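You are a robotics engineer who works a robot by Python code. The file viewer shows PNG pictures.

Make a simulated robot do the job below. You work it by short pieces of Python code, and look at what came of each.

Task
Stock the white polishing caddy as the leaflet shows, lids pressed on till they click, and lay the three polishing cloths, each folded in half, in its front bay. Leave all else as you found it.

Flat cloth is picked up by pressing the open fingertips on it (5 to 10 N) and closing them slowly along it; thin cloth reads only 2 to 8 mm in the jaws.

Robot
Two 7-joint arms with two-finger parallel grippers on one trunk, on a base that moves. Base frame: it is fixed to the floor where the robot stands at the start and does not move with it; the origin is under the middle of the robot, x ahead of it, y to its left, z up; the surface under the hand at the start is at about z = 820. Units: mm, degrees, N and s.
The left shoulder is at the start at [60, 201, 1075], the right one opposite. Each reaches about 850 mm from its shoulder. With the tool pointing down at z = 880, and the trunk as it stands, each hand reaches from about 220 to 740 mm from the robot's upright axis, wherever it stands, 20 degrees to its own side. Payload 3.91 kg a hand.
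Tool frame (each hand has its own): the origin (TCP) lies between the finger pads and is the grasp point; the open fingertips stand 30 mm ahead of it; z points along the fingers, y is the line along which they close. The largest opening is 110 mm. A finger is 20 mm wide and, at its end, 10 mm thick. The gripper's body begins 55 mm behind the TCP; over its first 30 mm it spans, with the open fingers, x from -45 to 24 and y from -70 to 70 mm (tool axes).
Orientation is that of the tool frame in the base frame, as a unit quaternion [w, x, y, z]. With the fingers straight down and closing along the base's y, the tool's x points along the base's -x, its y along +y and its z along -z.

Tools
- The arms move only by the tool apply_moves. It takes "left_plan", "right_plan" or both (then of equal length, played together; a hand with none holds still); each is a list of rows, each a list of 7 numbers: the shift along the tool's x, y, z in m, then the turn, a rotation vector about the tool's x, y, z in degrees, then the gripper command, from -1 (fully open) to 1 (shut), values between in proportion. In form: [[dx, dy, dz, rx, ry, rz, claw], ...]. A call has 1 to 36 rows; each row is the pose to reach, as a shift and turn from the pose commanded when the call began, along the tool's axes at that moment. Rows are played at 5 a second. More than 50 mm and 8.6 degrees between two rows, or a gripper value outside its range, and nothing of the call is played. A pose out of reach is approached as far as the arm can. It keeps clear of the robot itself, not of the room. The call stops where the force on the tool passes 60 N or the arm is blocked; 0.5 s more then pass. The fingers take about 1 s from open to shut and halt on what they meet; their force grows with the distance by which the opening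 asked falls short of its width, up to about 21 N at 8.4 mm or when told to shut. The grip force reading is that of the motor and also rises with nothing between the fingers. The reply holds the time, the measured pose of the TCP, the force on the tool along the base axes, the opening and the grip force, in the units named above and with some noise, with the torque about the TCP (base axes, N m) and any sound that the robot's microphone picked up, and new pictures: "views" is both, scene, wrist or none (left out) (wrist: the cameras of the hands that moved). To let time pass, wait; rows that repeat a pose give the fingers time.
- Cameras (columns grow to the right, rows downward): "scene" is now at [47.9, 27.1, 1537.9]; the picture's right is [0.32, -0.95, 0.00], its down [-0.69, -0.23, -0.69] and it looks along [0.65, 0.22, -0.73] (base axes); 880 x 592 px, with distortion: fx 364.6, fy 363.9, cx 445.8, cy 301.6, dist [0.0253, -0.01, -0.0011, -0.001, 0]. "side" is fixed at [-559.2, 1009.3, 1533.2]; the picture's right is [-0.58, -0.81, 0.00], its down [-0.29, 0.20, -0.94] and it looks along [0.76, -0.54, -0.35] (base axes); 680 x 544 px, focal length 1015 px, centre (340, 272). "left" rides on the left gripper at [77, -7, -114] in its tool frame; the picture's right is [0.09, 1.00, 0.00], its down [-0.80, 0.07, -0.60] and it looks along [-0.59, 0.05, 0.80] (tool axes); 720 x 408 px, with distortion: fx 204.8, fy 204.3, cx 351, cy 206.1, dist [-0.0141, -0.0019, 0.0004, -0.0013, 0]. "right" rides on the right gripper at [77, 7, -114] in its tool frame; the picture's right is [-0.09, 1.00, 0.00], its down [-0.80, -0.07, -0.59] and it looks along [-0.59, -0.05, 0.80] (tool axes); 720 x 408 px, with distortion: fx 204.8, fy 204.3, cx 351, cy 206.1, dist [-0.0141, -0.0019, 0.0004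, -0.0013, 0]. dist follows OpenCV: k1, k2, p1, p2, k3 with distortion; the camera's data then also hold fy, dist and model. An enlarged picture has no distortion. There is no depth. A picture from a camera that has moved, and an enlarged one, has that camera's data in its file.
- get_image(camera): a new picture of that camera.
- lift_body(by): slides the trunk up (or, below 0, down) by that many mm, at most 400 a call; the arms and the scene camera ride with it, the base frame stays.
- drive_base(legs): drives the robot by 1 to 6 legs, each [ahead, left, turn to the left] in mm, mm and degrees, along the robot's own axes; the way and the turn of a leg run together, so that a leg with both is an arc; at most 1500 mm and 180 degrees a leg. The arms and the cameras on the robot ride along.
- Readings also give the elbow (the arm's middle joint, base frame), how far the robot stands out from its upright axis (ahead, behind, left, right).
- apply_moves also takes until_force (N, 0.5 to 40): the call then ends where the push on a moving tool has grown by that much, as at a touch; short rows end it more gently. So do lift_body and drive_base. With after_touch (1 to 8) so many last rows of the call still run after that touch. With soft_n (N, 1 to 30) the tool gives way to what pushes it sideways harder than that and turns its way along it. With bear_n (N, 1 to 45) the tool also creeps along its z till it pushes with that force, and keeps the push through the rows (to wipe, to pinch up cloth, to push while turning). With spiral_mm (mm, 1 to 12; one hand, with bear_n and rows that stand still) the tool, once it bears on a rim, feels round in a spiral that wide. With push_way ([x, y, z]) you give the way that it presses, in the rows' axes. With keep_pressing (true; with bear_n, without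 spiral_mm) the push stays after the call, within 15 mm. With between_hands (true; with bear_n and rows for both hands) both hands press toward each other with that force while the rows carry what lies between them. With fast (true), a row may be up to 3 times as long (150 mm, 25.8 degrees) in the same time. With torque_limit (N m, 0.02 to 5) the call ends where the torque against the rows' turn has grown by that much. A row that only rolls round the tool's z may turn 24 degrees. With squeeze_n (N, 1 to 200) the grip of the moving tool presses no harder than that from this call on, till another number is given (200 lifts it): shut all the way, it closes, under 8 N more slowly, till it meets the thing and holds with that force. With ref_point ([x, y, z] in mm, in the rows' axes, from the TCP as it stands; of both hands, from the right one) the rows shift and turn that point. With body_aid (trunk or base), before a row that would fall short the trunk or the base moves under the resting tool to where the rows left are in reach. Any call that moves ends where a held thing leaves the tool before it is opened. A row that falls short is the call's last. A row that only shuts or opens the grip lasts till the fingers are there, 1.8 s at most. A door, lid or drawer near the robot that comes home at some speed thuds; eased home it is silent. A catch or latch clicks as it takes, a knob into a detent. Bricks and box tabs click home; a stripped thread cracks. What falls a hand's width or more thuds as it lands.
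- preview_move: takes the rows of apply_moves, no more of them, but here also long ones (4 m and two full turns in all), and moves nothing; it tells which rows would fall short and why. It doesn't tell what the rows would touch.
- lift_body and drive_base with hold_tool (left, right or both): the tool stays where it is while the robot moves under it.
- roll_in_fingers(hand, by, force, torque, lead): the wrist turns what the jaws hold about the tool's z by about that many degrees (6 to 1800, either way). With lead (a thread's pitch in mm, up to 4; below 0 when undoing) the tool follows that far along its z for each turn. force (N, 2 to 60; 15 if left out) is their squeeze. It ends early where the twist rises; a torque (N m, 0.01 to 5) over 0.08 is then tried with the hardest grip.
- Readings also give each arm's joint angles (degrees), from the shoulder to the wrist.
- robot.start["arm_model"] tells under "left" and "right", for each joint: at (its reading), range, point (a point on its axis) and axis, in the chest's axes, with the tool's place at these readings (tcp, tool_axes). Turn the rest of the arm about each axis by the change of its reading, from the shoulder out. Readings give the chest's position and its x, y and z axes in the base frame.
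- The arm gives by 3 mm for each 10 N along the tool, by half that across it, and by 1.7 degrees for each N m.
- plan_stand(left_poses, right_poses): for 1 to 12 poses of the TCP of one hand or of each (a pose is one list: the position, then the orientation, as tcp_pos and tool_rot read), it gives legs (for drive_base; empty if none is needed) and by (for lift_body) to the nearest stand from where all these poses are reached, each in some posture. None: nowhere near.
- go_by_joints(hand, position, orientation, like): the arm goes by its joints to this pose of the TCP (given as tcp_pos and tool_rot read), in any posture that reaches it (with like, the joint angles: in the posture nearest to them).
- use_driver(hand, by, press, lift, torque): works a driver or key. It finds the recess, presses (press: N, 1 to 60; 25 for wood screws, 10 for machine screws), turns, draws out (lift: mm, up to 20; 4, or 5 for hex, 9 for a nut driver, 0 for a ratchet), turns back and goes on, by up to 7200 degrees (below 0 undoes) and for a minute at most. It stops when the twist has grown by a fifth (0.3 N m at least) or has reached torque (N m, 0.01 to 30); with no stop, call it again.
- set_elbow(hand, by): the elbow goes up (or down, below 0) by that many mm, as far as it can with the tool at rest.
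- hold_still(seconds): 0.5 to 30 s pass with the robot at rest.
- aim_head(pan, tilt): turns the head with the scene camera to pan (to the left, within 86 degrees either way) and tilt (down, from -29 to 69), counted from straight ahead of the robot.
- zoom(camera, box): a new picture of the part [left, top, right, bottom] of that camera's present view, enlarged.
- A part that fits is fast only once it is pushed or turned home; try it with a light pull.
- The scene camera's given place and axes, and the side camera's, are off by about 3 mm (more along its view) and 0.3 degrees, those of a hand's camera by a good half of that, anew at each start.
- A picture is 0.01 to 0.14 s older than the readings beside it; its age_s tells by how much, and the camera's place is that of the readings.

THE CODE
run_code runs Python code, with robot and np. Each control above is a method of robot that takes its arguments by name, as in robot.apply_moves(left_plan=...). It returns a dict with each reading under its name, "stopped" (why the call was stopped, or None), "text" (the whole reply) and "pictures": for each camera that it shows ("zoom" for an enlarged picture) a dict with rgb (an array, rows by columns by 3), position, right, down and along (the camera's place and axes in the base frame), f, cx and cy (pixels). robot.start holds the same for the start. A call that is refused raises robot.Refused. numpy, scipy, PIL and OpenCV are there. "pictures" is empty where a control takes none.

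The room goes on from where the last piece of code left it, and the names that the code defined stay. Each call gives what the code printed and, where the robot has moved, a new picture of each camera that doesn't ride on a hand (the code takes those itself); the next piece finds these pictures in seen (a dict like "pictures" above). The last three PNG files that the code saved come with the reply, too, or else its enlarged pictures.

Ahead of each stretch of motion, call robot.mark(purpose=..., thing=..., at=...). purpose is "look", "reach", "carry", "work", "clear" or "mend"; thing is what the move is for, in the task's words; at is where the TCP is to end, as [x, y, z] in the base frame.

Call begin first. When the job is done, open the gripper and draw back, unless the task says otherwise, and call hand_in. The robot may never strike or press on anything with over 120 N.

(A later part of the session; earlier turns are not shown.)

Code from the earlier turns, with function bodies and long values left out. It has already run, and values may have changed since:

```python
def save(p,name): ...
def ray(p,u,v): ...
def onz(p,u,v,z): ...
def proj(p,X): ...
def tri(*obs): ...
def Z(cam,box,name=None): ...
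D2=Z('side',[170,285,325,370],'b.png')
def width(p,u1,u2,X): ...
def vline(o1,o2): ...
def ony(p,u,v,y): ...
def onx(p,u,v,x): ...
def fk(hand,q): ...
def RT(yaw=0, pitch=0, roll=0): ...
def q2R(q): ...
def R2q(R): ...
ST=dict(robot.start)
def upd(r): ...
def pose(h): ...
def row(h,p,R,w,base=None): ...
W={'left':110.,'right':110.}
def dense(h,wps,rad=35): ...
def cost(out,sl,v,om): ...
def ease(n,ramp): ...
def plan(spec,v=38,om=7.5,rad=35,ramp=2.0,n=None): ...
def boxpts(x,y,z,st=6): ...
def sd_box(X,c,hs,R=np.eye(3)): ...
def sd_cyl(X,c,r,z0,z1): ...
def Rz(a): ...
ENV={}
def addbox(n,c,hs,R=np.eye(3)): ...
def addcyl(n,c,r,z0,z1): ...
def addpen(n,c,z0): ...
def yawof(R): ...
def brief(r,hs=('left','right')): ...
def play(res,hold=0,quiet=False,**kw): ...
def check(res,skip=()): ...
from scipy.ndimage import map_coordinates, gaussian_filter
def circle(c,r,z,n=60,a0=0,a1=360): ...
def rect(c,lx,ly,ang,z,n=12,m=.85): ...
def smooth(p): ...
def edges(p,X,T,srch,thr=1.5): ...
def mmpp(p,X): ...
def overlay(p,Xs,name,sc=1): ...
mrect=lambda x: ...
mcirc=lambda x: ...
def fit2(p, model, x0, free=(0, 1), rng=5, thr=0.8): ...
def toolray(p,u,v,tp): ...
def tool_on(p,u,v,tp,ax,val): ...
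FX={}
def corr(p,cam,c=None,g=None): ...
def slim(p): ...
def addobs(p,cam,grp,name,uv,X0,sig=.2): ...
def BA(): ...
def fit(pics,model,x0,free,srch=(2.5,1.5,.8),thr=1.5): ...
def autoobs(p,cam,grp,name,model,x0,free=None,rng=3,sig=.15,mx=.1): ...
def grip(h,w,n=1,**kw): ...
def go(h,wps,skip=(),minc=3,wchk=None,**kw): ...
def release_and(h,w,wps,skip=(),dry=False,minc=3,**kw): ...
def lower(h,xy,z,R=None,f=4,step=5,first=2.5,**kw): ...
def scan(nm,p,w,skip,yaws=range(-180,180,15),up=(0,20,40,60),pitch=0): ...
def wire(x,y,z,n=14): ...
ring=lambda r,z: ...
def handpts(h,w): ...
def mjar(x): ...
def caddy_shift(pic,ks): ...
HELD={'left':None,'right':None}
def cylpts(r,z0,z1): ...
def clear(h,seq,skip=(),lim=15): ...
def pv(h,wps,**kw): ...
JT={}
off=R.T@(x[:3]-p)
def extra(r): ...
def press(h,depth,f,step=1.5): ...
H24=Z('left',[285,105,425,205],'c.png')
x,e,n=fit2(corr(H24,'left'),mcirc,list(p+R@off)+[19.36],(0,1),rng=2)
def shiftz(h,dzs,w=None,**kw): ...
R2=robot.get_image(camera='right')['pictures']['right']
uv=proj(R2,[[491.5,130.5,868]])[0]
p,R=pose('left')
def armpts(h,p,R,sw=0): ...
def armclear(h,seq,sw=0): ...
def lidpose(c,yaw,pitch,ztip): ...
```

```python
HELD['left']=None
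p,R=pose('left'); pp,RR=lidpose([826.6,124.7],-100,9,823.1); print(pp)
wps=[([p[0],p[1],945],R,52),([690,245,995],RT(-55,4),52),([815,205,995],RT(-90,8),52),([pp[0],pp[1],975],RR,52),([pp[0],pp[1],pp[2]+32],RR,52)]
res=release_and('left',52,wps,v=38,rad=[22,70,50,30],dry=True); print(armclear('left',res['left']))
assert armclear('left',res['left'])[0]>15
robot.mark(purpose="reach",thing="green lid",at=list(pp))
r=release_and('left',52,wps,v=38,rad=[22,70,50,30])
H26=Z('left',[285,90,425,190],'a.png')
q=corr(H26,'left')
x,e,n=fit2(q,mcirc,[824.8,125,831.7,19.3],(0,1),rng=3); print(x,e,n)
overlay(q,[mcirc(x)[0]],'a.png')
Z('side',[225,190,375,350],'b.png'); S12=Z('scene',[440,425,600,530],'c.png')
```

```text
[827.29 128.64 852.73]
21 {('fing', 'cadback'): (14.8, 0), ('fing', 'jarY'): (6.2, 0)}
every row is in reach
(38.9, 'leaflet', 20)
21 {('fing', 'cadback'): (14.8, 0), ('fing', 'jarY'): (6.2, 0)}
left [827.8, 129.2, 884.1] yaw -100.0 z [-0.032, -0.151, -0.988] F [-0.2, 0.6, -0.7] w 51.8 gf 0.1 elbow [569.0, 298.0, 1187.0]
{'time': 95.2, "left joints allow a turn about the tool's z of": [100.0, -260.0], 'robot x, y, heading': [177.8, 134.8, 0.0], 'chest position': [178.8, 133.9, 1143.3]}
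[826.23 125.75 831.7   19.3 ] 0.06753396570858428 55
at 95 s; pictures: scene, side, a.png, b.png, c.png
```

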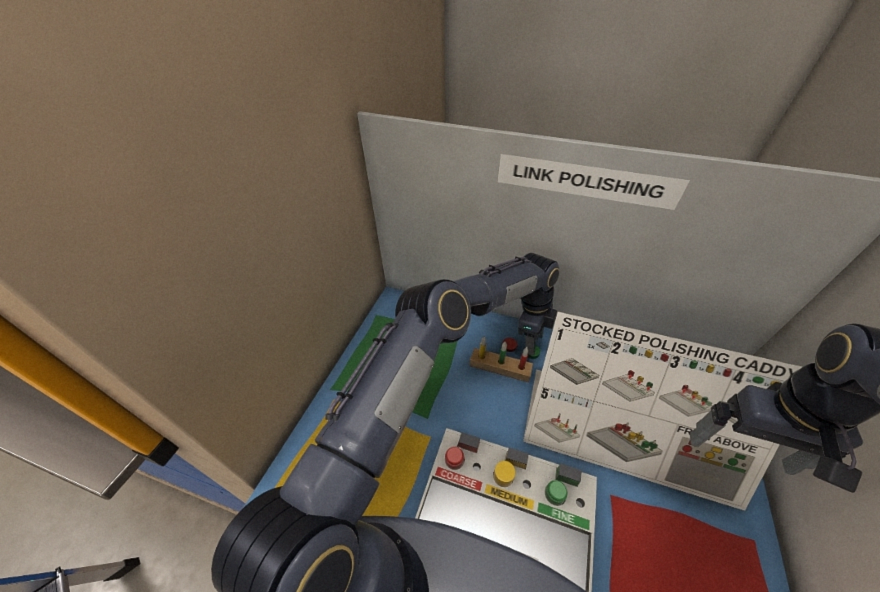

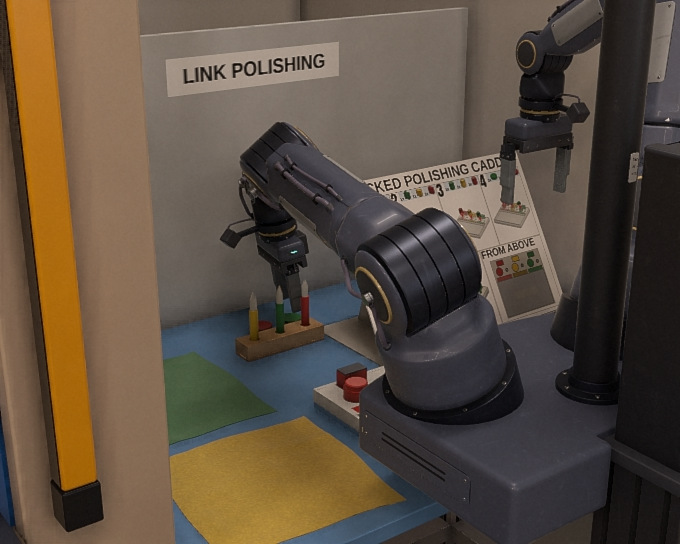

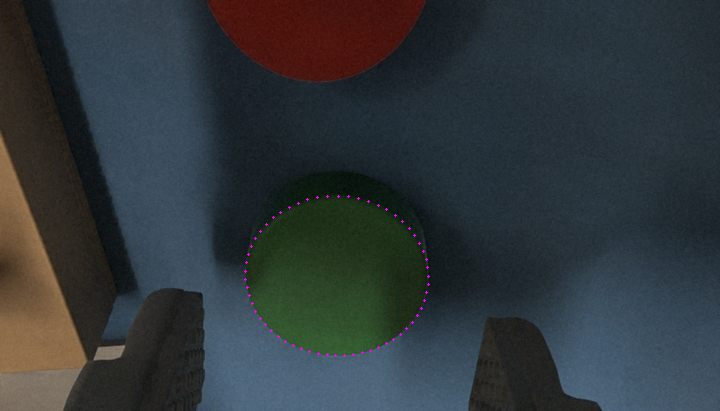

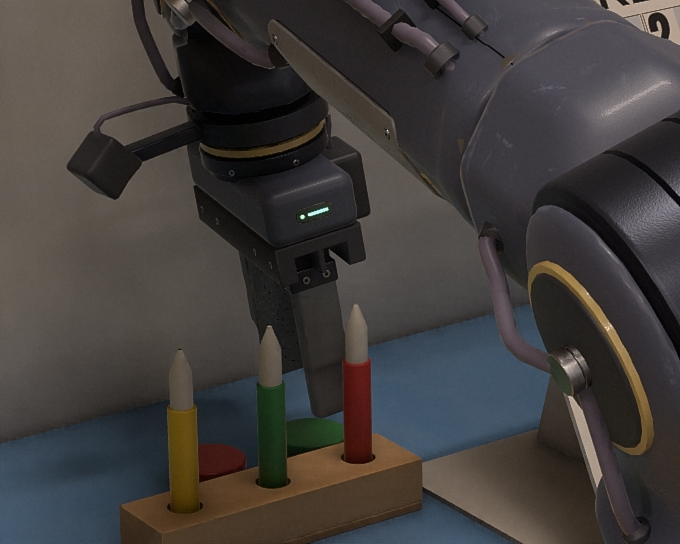

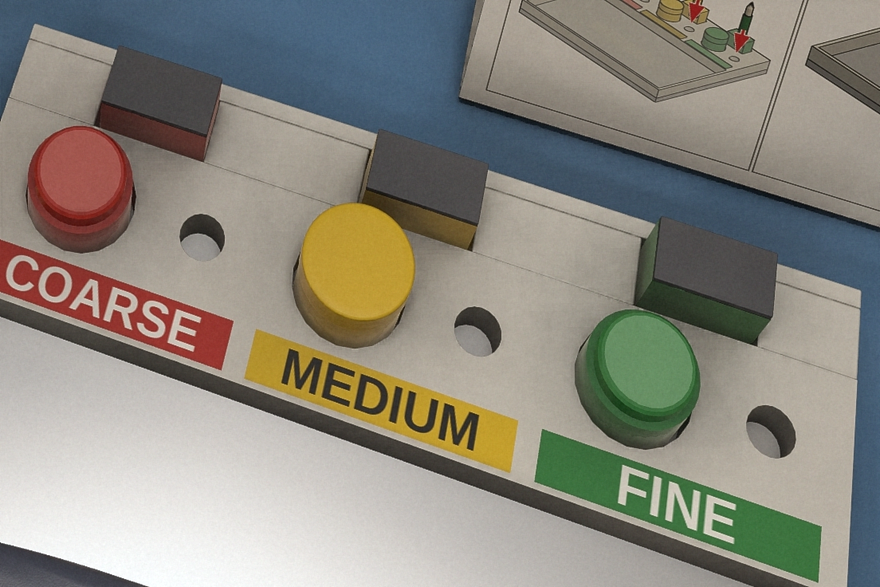

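```python
pp,RR=lidpose([826.8,125.6],-100,9,823.3)
go('left',[(pp,RR,52)],v=12,skip=('table',))
r=grip('left',0)
H27=Z('left',[285,110,425,210],'a.png'); p,R=pose('left')
x,e,n=fit2(corr(H27,'left'),mcirc,x,(0,1),rng=2); off=R.T@(x[:3]-p); print(x,e,n,off)
assert 36<r['left_width']<41
Rpick=R.copy()
del ENV['lidG']; HELD['left']=cylpts(19.7,20,32)
Rp=Rz(62)@Rpick
tg=JT['G']-(Rp@off)[:2]; zt=874+12+7-(Rp@off)[2]; print(tg,zt,yawof(Rp))
wps=[([p[0],p[1],975],R,0),([815,205,995],Rz(10)@R,0),([660,235,990],Rz(35)@R,0),([520,120,960],Rz(55)@R,0),([tg[0],tg[1],950],Rp,0),([tg[0],tg[1],zt],Rp,0)]
res=plan({'left':wps},v=38,rad=[25,50,70,50,25]); print(clear('left',[(a,b,39) for a,b,c in res['left']],('table',)),armclear('left',res['left']))
print(clear('left',[(np.array([tg[0],tg[1],zt-19]),Rp,50)],('jarG',)))
pv('left',wps,v=38,rad=[25,50,70,50,25])
```

```text
5 rows {('fing', 'lidG'): (4.4, 3), ('body', 'penR'): (10.5, 4), ('fing', 'rack'): (12.9, 4)}
left [827.9, 129.7, 853.4] yaw -100.0 z [-0.026, -0.149, -0.988] F [-0.1, 0.8, -0.1] w 51.8 gf 0.1 elbow [571.0, 294.0, 1168.0]
{'time': 96.9, "left joints allow a turn about the tool's z of": [100.0, -260.0], 'robot x, y, heading': [177.8, 134.8, 0.0], 'chest position': [178.8, 134.0, 1143.3]}
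left [827.4, 129.7, 853.6] yaw -100.1 z [-0.026, -0.155, -0.988] F [-0.3, 0.6, -0.3] w 37.9 gf 20.8 elbow [571.0, 296.0, 1168.0]
{'time': 98.2, "left joints allow a turn about the tool's z of": [100.0, -260.0], 'robot x, y, heading': [177.8, 134.8, 0.0], 'chest position': [178.8, 134.0, 1143.3]}
[827.45 124.78 831.7   19.3 ] 0.04519219522550999 59 [-1.34  0.89 22.39]
[488.08  32.72] 914.9 -38.09960312022511
{('body', 'penR'): (10.4, 0), ('fing', 'jarG'): (10.1, 18)} (34.3, 'leaflet', 0)
{('fing', 'blkG'): (11.8, 0)}
every row is in reach
at 98 s; pictures: scene, side, a.png
```

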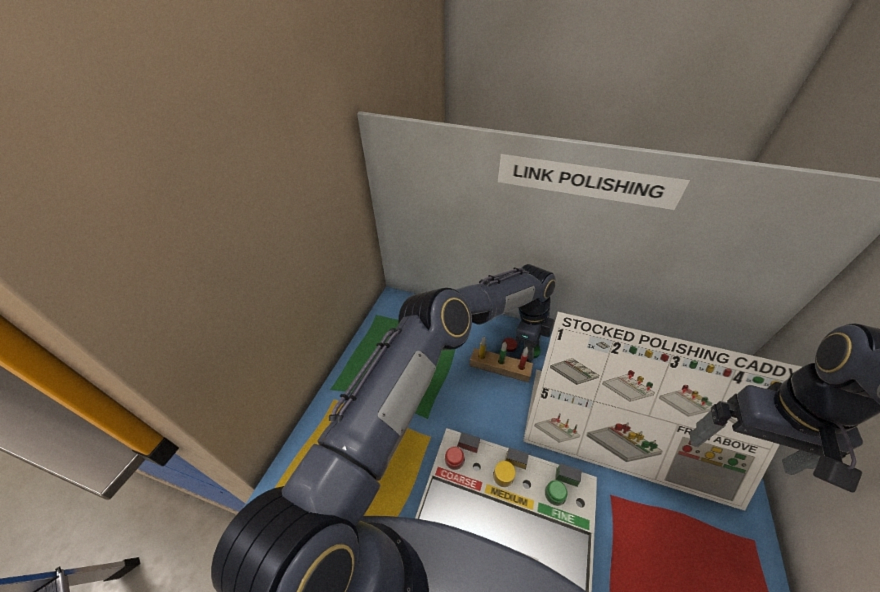

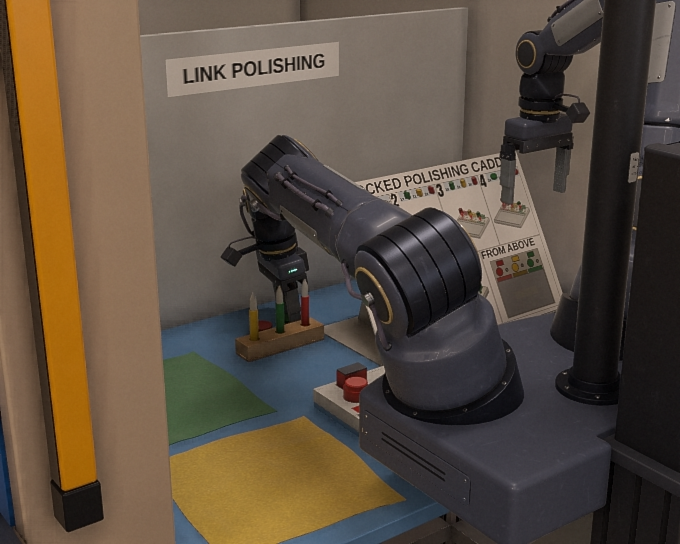

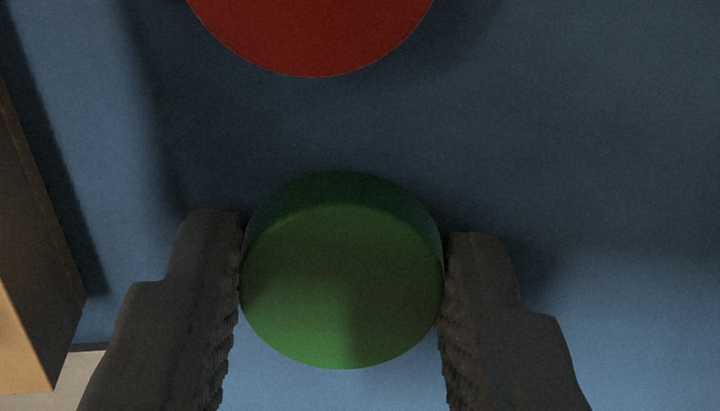

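```python
off[1]=0
tg=JT['G']-(Rp@off)[:2]
wps[-2]=([tg[0],tg[1],950],Rp,0); wps[-1]=([tg[0],tg[1],zt],Rp,0)
robot.mark(purpose="carry",thing="green lid",at=[tg[0],tg[1],zt-17])
go('left',wps,v=38,rad=[25,50,70,50,25],wchk=39,skip=('table',))
H28=Z('left',[275,95,435,225],'a.png')
p,R=pose('left')
d=caddy_shift(H28,('hpG','hpY'))
q=corr(H28,'left')
x,e,n=fit2(q,mcirc,list(p+R@off)+[19.36],(0,1),rng=1.5); print('lid',x,e,n,R.T@(x[:3]-p))
err=JT['G']+d-x[:2]; print('err',err, 'model err',JT['G']+d-(p+R@off)[:2])
overlay(q,[mcirc(x)[0],circle(JT['G']+d,19,864)[0]],'b.png')
```

```text
19 rows {('body', 'penR'): (10.4, 0), ('fing', 'jarG'): (10.0, 18)}
left [488.4, 32.8, 914.3] yaw -37.9 z [0.13, -0.095, -0.987] F [0.1, 0.2, -0.5] w 37.9 gf 21.1 elbow [398.0, 180.0, 1396.0]
{'time': 102.6, "left joints allow a turn about the tool's z of": [240.0, -210.0], 'robot x, y, heading': [177.7, 134.8, 0.0], 'chest position': [177.7, 133.5, 1143.0]}
hpG [0.39 0.11] 0.13 47; hpY [0.59 0.12] 0.02 60; lid [492.39  30.15 892.42  19.36] 0.1106214903103741 60 [-1.19  0.26 22.37]
err [0.65 0.42] model err [0.7  0.72]
at 103 s; pictures: scene, side, a.png, b.png
```

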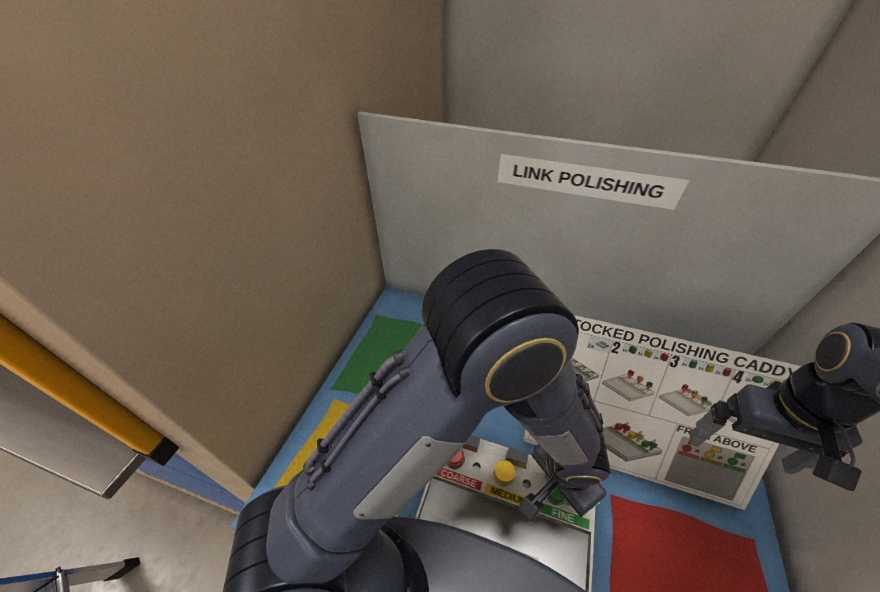

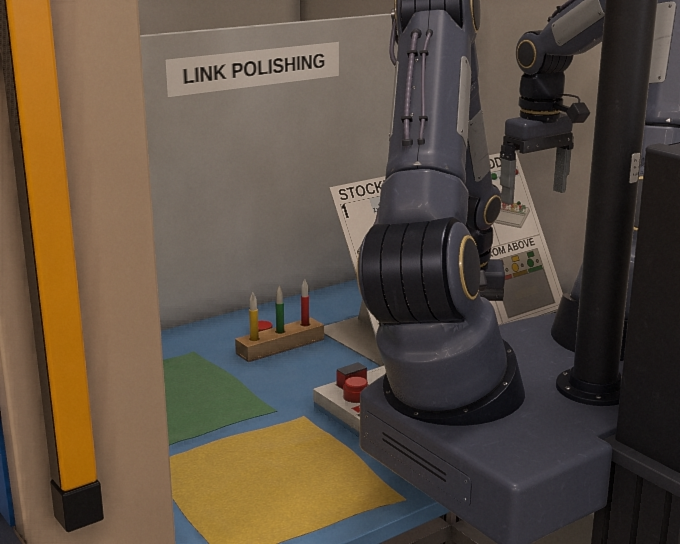

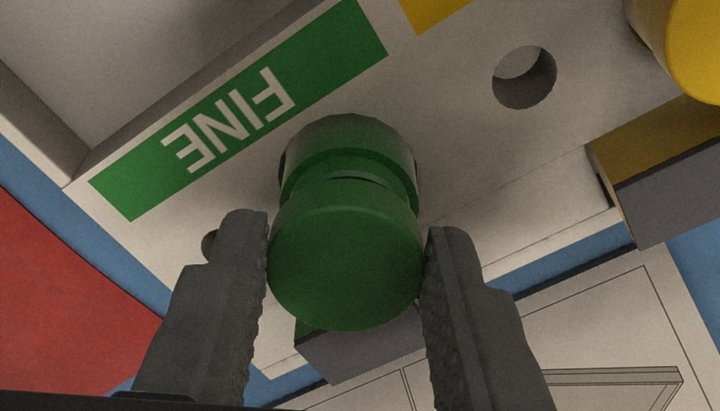

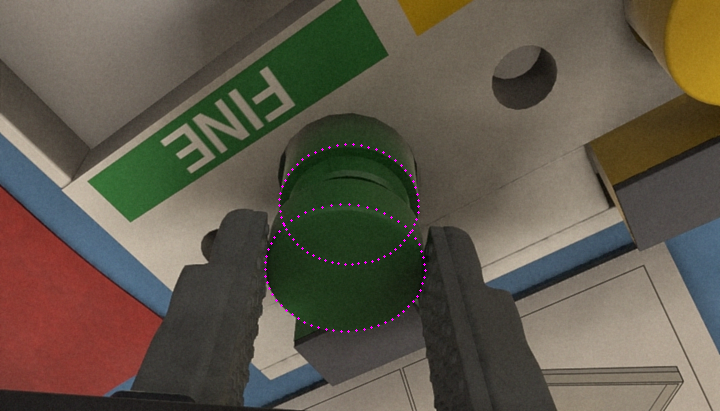

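```python
r=lower('left',p[:2]+[.65,.5],895,Rp,f=5,step=3,first=2); extra(r)
p,R=pose('left'); print('lid top',(p+R@off)[2])
if (p+R@off)[2]<880:
    robot.mark(purpose="work",thing="green lid",at=[p[0],p[1],p[2]-2])
    r=press('left',12,26)
H29=Z('left',[275,95,435,225],'a.png')
```

```text
STOPPED: stopped in row 7 (left hand): the force on the tool changed by as much as was asked; the commanded pose now lies on the row's line, as far along as the tool got
left [488.9, 33.1, 900.4] yaw -38.0 z [0.119, -0.096, -0.988] F [0.1, 0.3, -0.2] w 37.9 gf 20.9 elbow [405.0, 173.0, 1386.0]
{'time': 104.6, "left joints allow a turn about the tool's z of": [240.0, -220.0], 'robot x, y, heading': [177.8, 134.8, 0.0], 'chest position': [177.8, 133.5, 1143.0], 'stopped in row 7 (left hand)': "the force on the tool changed by as much as was asked; the commanded pose now lies on the row's line, as far along as the tool got"}
[]
lid top 878.477435654969
left [489.4, 32.8, 895.2] yaw -38.1 z [0.126, -0.1, -0.987] F [-1.0, 3.1, 18.0] w 38.2 gf 20.7 elbow [405.0, 168.0, 1383.0]
{'time': 106.4, "left joints allow a turn about the tool's z of": [250.0, -220.0], 'robot x, y, heading': [177.8, 134.8, 0.1], 'chest position': [177.0, 134.0, 1143.2], 'heard': 'snap'}
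['heard: snap']
at 106 s; pictures: scene, side, a.png
```

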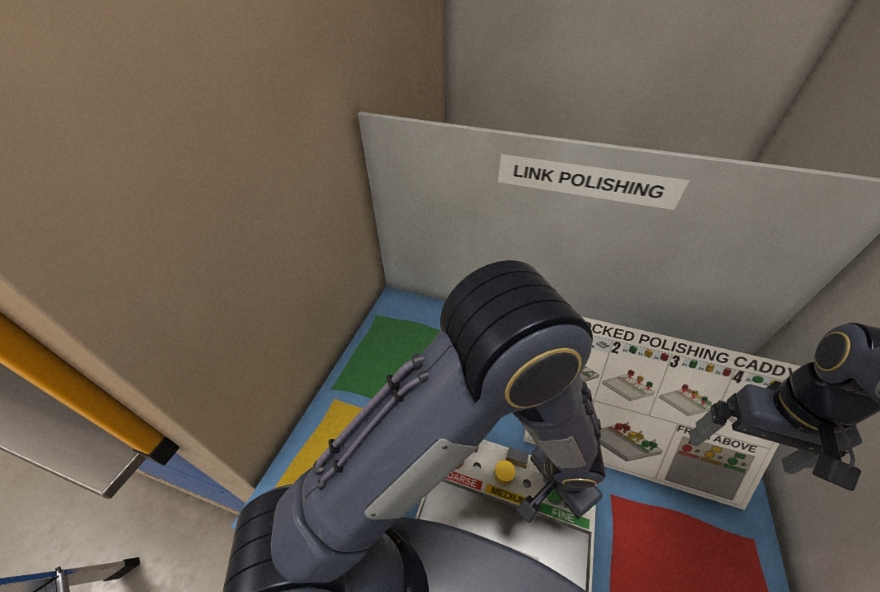

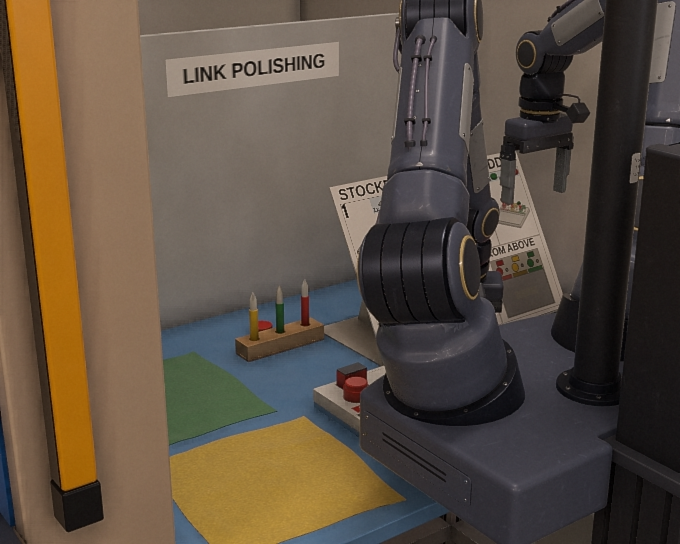

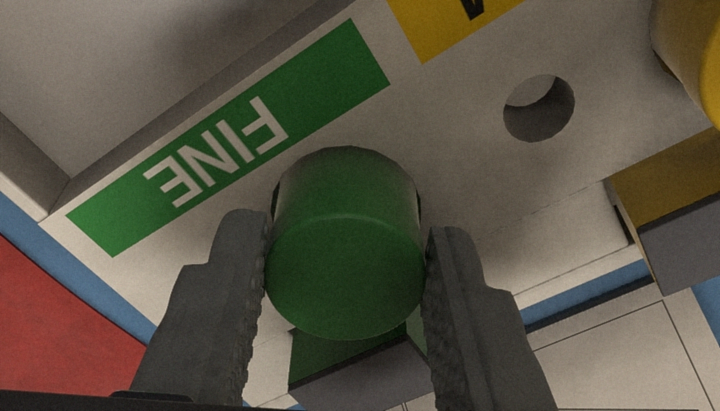

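```python
r=shiftz('left',[4,8,12])
H30=Z('left',[275,95,435,225],'a.png')
p,R=pose('left')
r=lower('left',[489.0,33.0],893.5,Rp,f=3,step=2.5,first=2); extra(r)
```

```text
left [489.1, 32.5, 899.8] yaw -38.0 z [0.119, -0.096, -0.988] F [0.0, 0.3, -1.3] w 37.9 gf 21.0 elbow [405.0, 172.0, 1386.0]
{'time': 107.3, "left joints allow a turn about the tool's z of": [240.0, -220.0], 'robot x, y, heading': [177.8, 134.7, 0.0], 'chest position': [177.8, 133.5, 1142.9]}
[]
STOPPED: stopped in row 3 (left hand): the force on the tool changed by as much as was asked; the commanded pose now lies on the row's line, as far along as the tool got
left [488.9, 32.8, 895.7] yaw -38.1 z [0.126, -0.092, -0.988] F [-0.1, 0.2, -1.3] w 37.9 gf 20.5 elbow [403.0, 167.0, 1383.0]
{'time': 108.7, "left joints allow a turn about the tool's z of": [250.0, -220.0], 'robot x, y, heading': [177.8, 134.8, 0.0], 'chest position': [177.8, 133.5, 1143.0], 'stopped in row 3 (left hand)': "the force on the tool changed by as much as was asked; the commanded pose now lies on the row's line, as far along as the tool got"}
[]
at 109 s; pictures: scene, side, a.png
```

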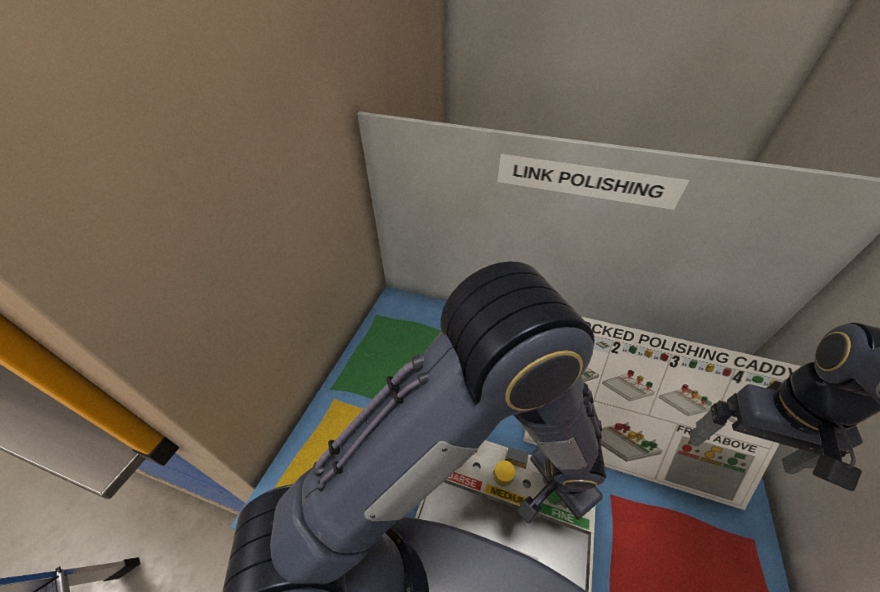

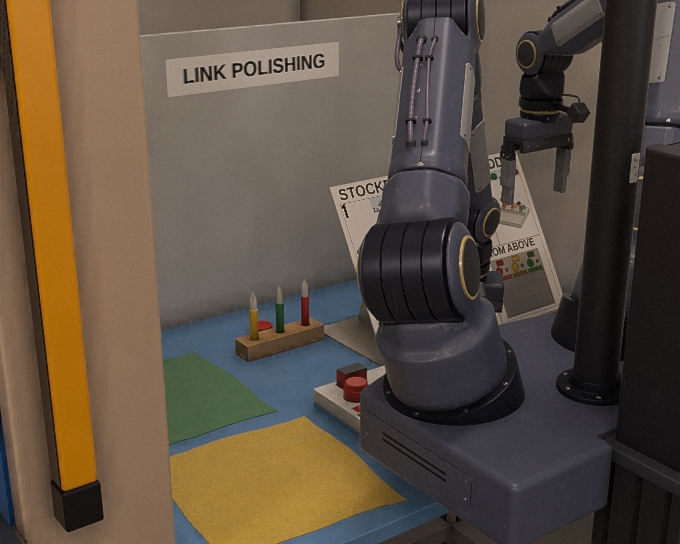

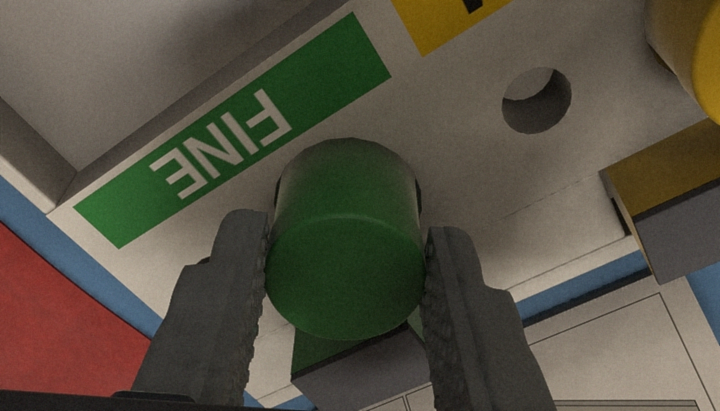

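```python
HELD['left']=None; addcyl('jarG',FX['hjG'],19.7,830,877)
p,R=pose('left')
wps=[([p[0],p[1],945],R,52),([660,215,992],RT(-15,3),52),([827.4,190,990],RT(0),52),([827.4,186,935],RT(0),52),([827.4,186,879],RT(0),52)]
res=release_and('left',52,wps,v=38,rad=[22,70,35,20],dry=True); print(armclear('left',res['left']))
assert armclear('left',res['left'])[0]>15
robot.mark(purpose="reach",thing="red lid",at=[827.4,186,852])
r=release_and('left',52,wps,v=38,rad=[22,70,35,20],minc=4)
H31=Z('left',[285,90,425,190],'a.png')
q=corr(H31,'left')
x,e,n=fit2(q,mcirc,[827.4,186,831.7,19.3],(0,1),rng=3); print(x,e,n)
overlay(q,[mcirc(x)[0]],'a.png')
print(clear('left',[(np.array([x[0],x[1],852]),RT(0),52)],lim=30),armclear('left',[(np.array([x[0],x[1],852]),RT(0),52)]))
```

```text
18 {('fing', 'cadback'): (14.8, 0), ('fing', 'blkG'): (12.3, 0), ('fing', 'jarG'): (5.9, 0)}
every row is in reach
(57.9, 'leaflet', 17)
18 {('fing', 'cadback'): (14.8, 0), ('fing', 'blkG'): (12.3, 0), ('fing', 'jarG'): (5.9, 0)}
left [828.0, 186.2, 878.3] yaw -0.1 z [-0.002, 0.0, -1.0] F [0.0, 0.4, -0.1] w 51.8 gf 0.0 elbow [560.0, 277.0, 1221.0]
{'time': 112.9, "left joints allow a turn about the tool's z of": [200.0, -170.0], 'robot x, y, heading': [177.8, 134.8, 0.0], 'chest position': [178.8, 134.0, 1143.1]}
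[827.46 185.91 831.7   19.3 ] 0.07317572539259314 52
{('fing', 'table'): (2.5, 0), ('fing', 'lidR'): (5.7, 0), ('cam', 'penG'): (28.4, 0)} (53.2, 'leaflet', 0)
at 113 s; pictures: scene, side, a.png
```

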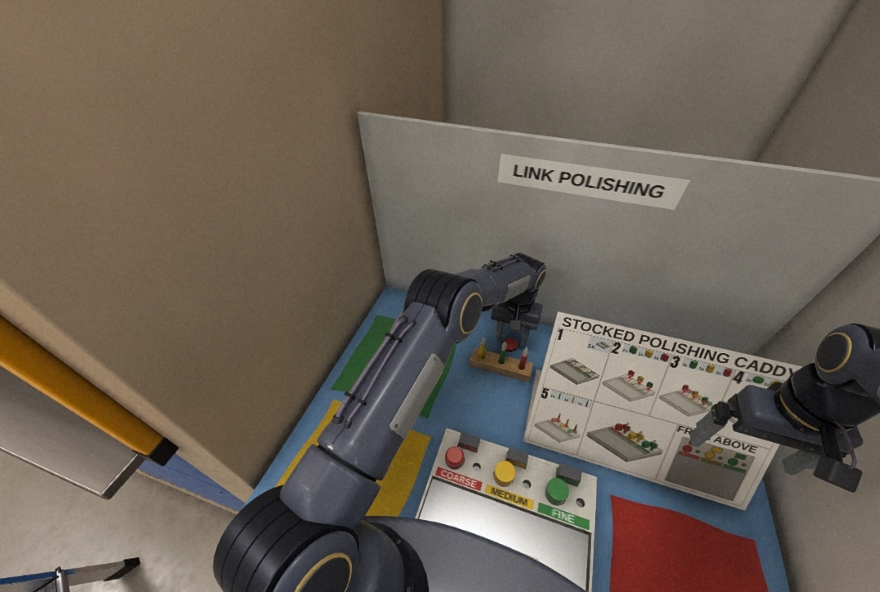

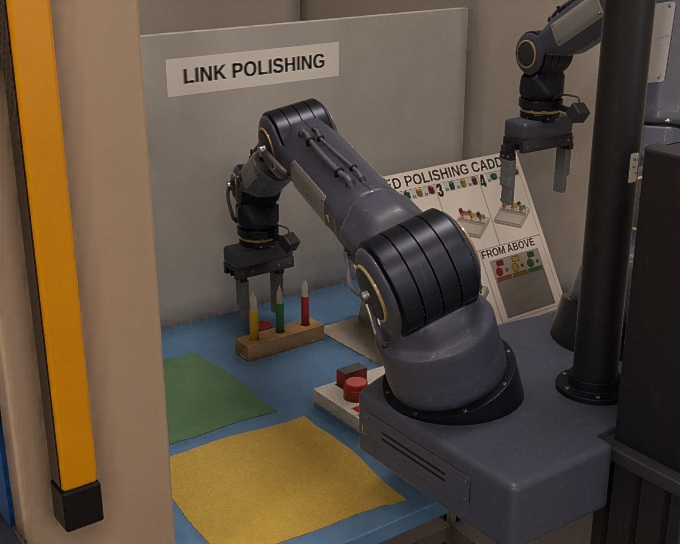

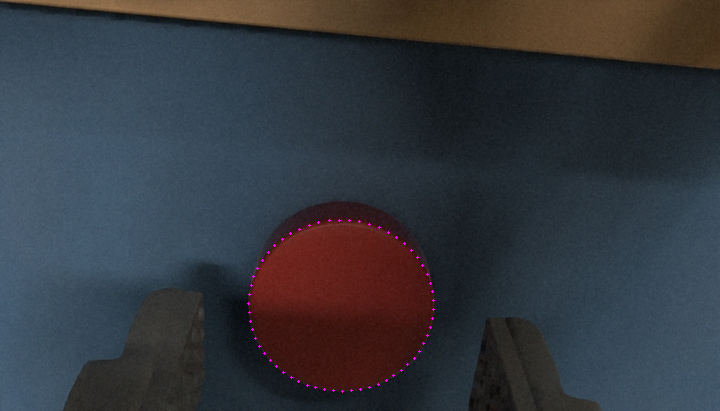

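```python
go('left',[([x[0],x[1],852.0],RT(0),52)],v=12,skip=('table',))
r=grip('left',0)
H32=Z('left',[285,110,425,210],'a.png'); p,R=pose('left')
x,e,n=fit2(corr(H32,'left'),mcirc,x,(0,1),rng=1.5); off=R.T@(x[:3]-p); print(x,e,n,off); off[1]=0
assert 36<r['left_width']<41
del ENV['lidR']; HELD['left']=cylpts(19.7,20,32)
tg=JT['R']-(RT(0)@off)[:2]; print(tg)
wps=[([p[0],p[1],990],R,0),([700,215,990],R,0),([tg[0],tg[1],955],RT(0),0),([tg[0],tg[1],914],RT(0),0)]
pv('left',wps,v=38,rad=[35,60,30])
robot.mark(purpose="carry",thing="red lid",at=[tg[0],tg[1],897])
go('left',wps,v=38,rad=[35,60,30],wchk=39,skip=('table',))
H33=Z('left',[285,105,425,205],'b.png')
p,R=pose('left')
d=caddy_shift(H33,('hpR',))
x,e,n=fit2(corr(H33,'left'),mcirc,list(p+R@off)+[19.36],(0,1),rng=1.5); print('lid',x,e,n,R.T@(x[:3]-p))
err=JT['R']+d-(x[:2]+(p+R@off)[:2])/2; print('err',err)
assert np.abs(err).max()<2.5 and e<.2
r=lower('left',p[:2]+err,893,RT(0),f=5,step=3,first=2); extra(r)
p,R=pose('left'); print('lid top',(p+R@off)[2])
if (p+R@off)[2]<880:
    robot.mark(purpose="work",thing="red lid",at=[p[0],p[1],p[2]-2])
    r=press('left',12,26)
Z('left',[285,105,425,205],'c.png');
```

```text
5 rows {('fing', 'lidR'): (5.6, 2)}
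left [827.6, 185.6, 852.3] yaw -0.2 z [0.0, 0.0, -1.0] F [-0.1, 0.2, -0.2] w 51.8 gf 0.0 elbow [563.0, 275.0, 1203.0]
{'time': 114.3, "left joints allow a turn about the tool's z of": [200.0, -170.0], 'robot x, y, heading': [177.8, 134.8, 0.1], 'chest position': [178.8, 134.0, 1143.0]}
left [827.7, 185.9, 852.7] yaw -0.1 z [0.006, -0.004, -1.0] F [-0.1, 0.3, -0.1] w 38.1 gf 21.3 elbow [563.0, 276.0, 1205.0]
{'time': 115.2, "left joints allow a turn about the tool's z of": [200.0, -170.0], 'robot x, y, heading': [177.8, 134.8, 0.0], 'chest position': [178.8, 134.0, 1143.0]}
[827.18 185.74 831.7   19.3 ] 0.06009056388262848 56 [ 0.64 -0.08 21.  ]
[491.82 230.73]
every row is in reach
16 rows {('fing', 'jarR'): (10.0, 15)}
left [492.5, 229.4, 914.1] yaw -0.1 z [0.0, 0.002, -1.0] F [0.0, 0.3, -0.2] w 38.1 gf 21.1 elbow [426.0, 289.0, 1419.0]
{'time': 119.5, "left joints allow a turn about the tool's z of": [260.0, -210.0], 'robot x, y, heading': [177.8, 134.8, 0.0], 'chest position': [177.9, 134.1, 1143.0]}
hpR [0.04 0.24] 0.02 60; lid [491.2  229.35 893.1   19.36] 0.04875071742430219 58 [ 1.3 -0.1 21. ]
err [-0.31  1.58]
STOPPED: stopped in row 8 (left hand): the force on the tool changed by as much as was asked; the commanded pose now lies on the row's line, as far along as the tool got
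left [491.5, 231.0, 898.9] yaw -0.1 z [0.0, 0.002, -1.0] F [-0.2, 0.1, -0.7] w 38.1 gf 20.9 elbow [437.0, 279.0, 1408.0]
{'time': 121.6, "left joints allow a turn about the tool's z of": [260.0, -220.0], 'robot x, y, heading': [177.8, 134.8, 0.0], 'chest position': [177.9, 134.1, 1143.0], 'heard': 'snap', 'stopped in row 8 (left hand)': "the force on the tool changed by as much as was asked; the commanded pose now lies on the row's line, as far along as the tool got"}
['heard: snap']
lid top 877.9030449202157
left [491.8, 231.1, 892.6] yaw 0.2 z [-0.0, 0.002, -1.0] F [-0.3, 1.0, 15.7] w 38.2 gf 20.9 elbow [443.0, 275.0, 1403.0]
{'time': 123.6, "left joints allow a turn about the tool's z of": [260.0, -220.0], 'robot x, y, heading': [177.8, 134.8, 0.0], 'chest position': [177.3, 134.0, 1143.1]}
[]
at 124 s; pictures: scene, side, a.png, b.png, c.png
```

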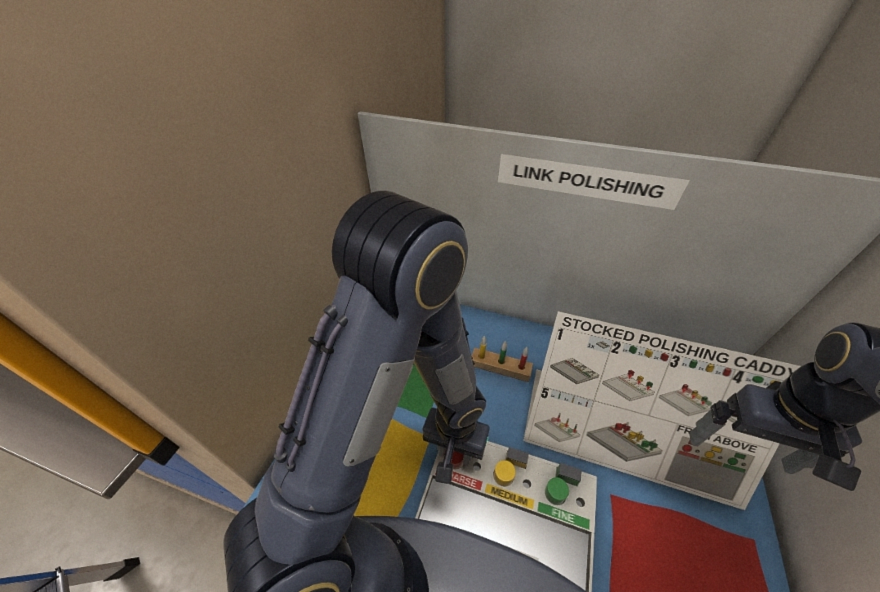

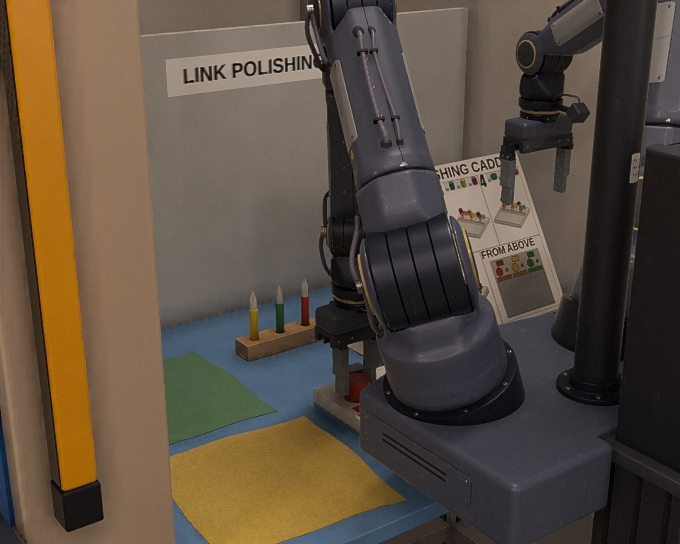

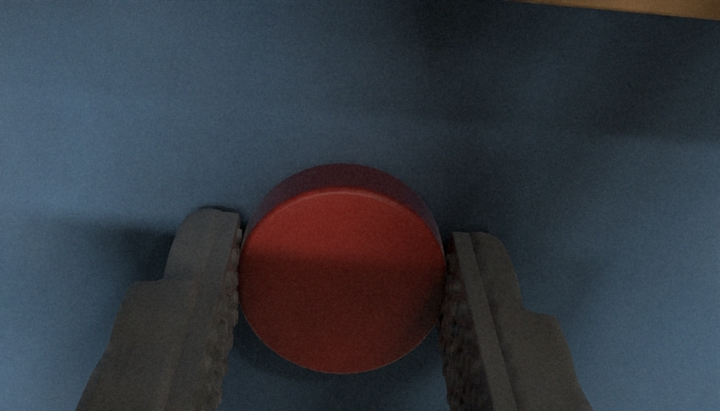

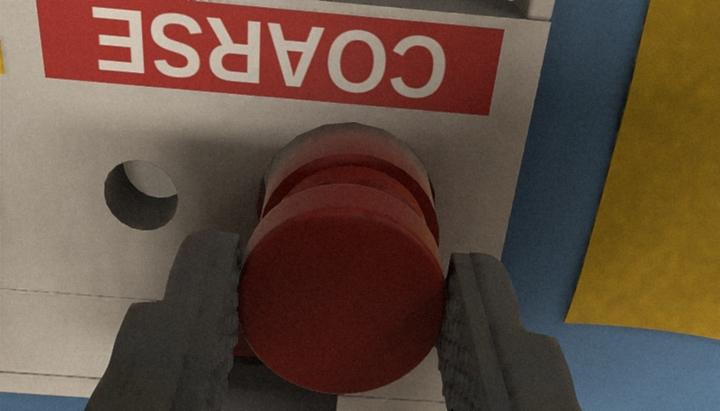

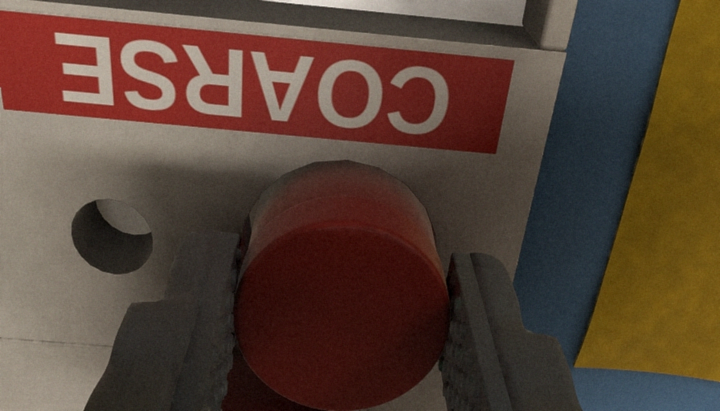

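```python
r=shiftz('left',[4,8,11])
Z('left',[285,105,425,205],'a.png')
r=lower('left',[491.5,230.8],891,RT(0),f=3,step=2.5,first=2); extra(r)
HELD['left']=None; addcyl('jarR',FX['hjR'],19.7,830,878)
p,R=pose('left')
g=FX['holeG'][:2]; print(g)
wps=[([p[0],p[1],945],R,52),([700,197,975],RT(0),30),([g[0],g[1],970],RT(0),30),([g[0],g[1],935],RT(0),30)]
res=release_and('left',52,wps,v=36,rad=[22,40,18],dry=True); print(armclear('left',res['left']))
```

```text
left [492.1, 231.0, 898.6] yaw 0.3 z [-0.002, 0.002, -1.0] F [0.0, 0.3, -0.8] w 38.1 gf 21.0 elbow [438.0, 279.0, 1408.0]
{'time': 124.7, "left joints allow a turn about the tool's z of": [260.0, -220.0], 'robot x, y, heading': [177.8, 134.8, 0.0], 'chest position': [178.0, 134.1, 1143.0]}
[]
STOPPED: stopped in row 4 (left hand): the force on the tool changed by as much as was asked; the commanded pose now lies on the row's line, as far along as the tool got
left [491.1, 230.9, 892.7] yaw -0.1 z [-0.0, -0.006, -1.0] F [0.0, 0.3, 2.3] w 38.1 gf 20.9 elbow [443.0, 276.0, 1404.0]
{'time': 126.2, "left joints allow a turn about the tool's z of": [260.0, -220.0], 'robot x, y, heading': [177.8, 134.8, 0.0], 'chest position': [177.8, 134.0, 1143.1], 'stopped in row 4 (left hand)': "the force on the tool changed by as much as was asked; the commanded pose now lies on the row's line, as far along as the tool got"}
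[]
[753.83 192.72]
13 {('fing', 'cadback'): (13.0, 0), ('fing', 'jarR'): (5.7, 0), ('fing', 'penG'): (8.1, 11)}
every row is in reach
(61.1, 'leaflet', 12)
at 126 s; pictures: scene, side, a.png
```

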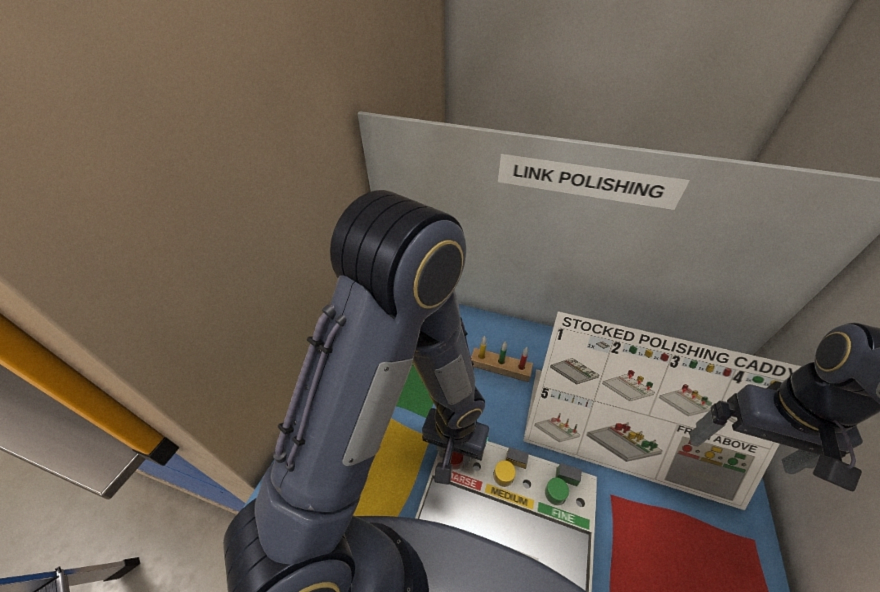

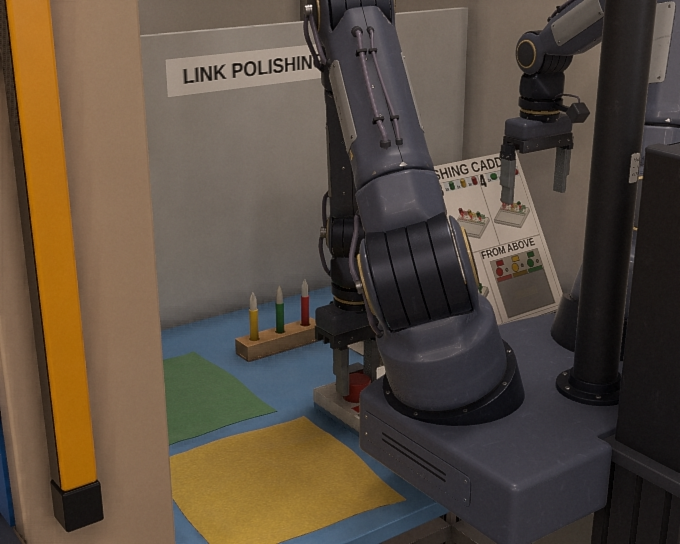

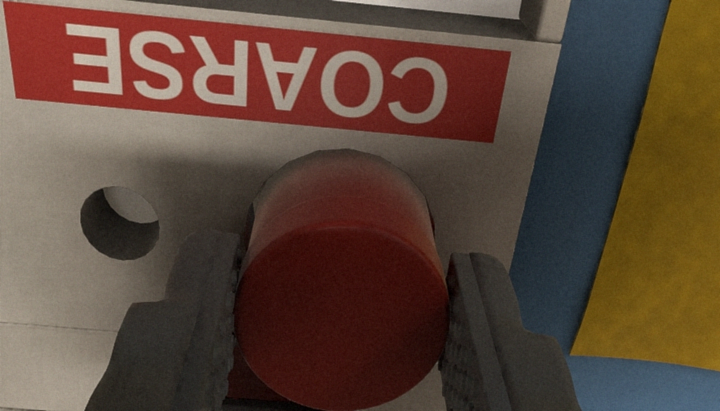

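```python
D11=Z('side',[170,285,325,370]); 
df=np.abs(gaussian_filter(D11['rgb'].astype(float),(2,2,0))-gaussian_filter(D2['rgb'].astype(float),(2,2,0))).mean(2)
print('change on the sticks',[df[v-20:v+20,u-25:u+25].mean().round(1) for u,v in((364,150),(480,120),(585,100))])
robot.mark(purpose="reach",thing="green stick",at=[g[0],g[1],902])
r=release_and('left',52,wps,v=36,rad=[22,40,18])
H34=Z('left',[280,110,430,230],'a.png')
q=corr(H34,'left')
overlay(q,[circle(g,8.7,846.3,30)[0],circle(g,7,898.7,30)[0],np.array([[g[0],g[1],928]])],'b.png')
Z('side',[225,230,345,360],'c.png');
```

```text
change on the sticks [np.float64(4.7), np.float64(7.2), np.float64(6.2)]
13 {('fing', 'cadback'): (13.0, 0), ('fing', 'jarR'): (5.7, 0), ('fing', 'penG'): (8.1, 11)}
left [754.0, 192.5, 935.2] yaw -0.0 z [0.0, 0.002, -1.0] F [-0.2, 0.1, -0.1] w 29.1 gf 0.1 elbow [519.0, 294.0, 1323.0]
{'time': 129.7, "left joints allow a turn about the tool's z of": [220.0, -180.0], 'robot x, y, heading': [177.8, 134.8, 0.0], 'chest position': [178.6, 134.0, 1143.0]}
at 130 s; pictures: scene, side, a.png, b.png, c.png
```

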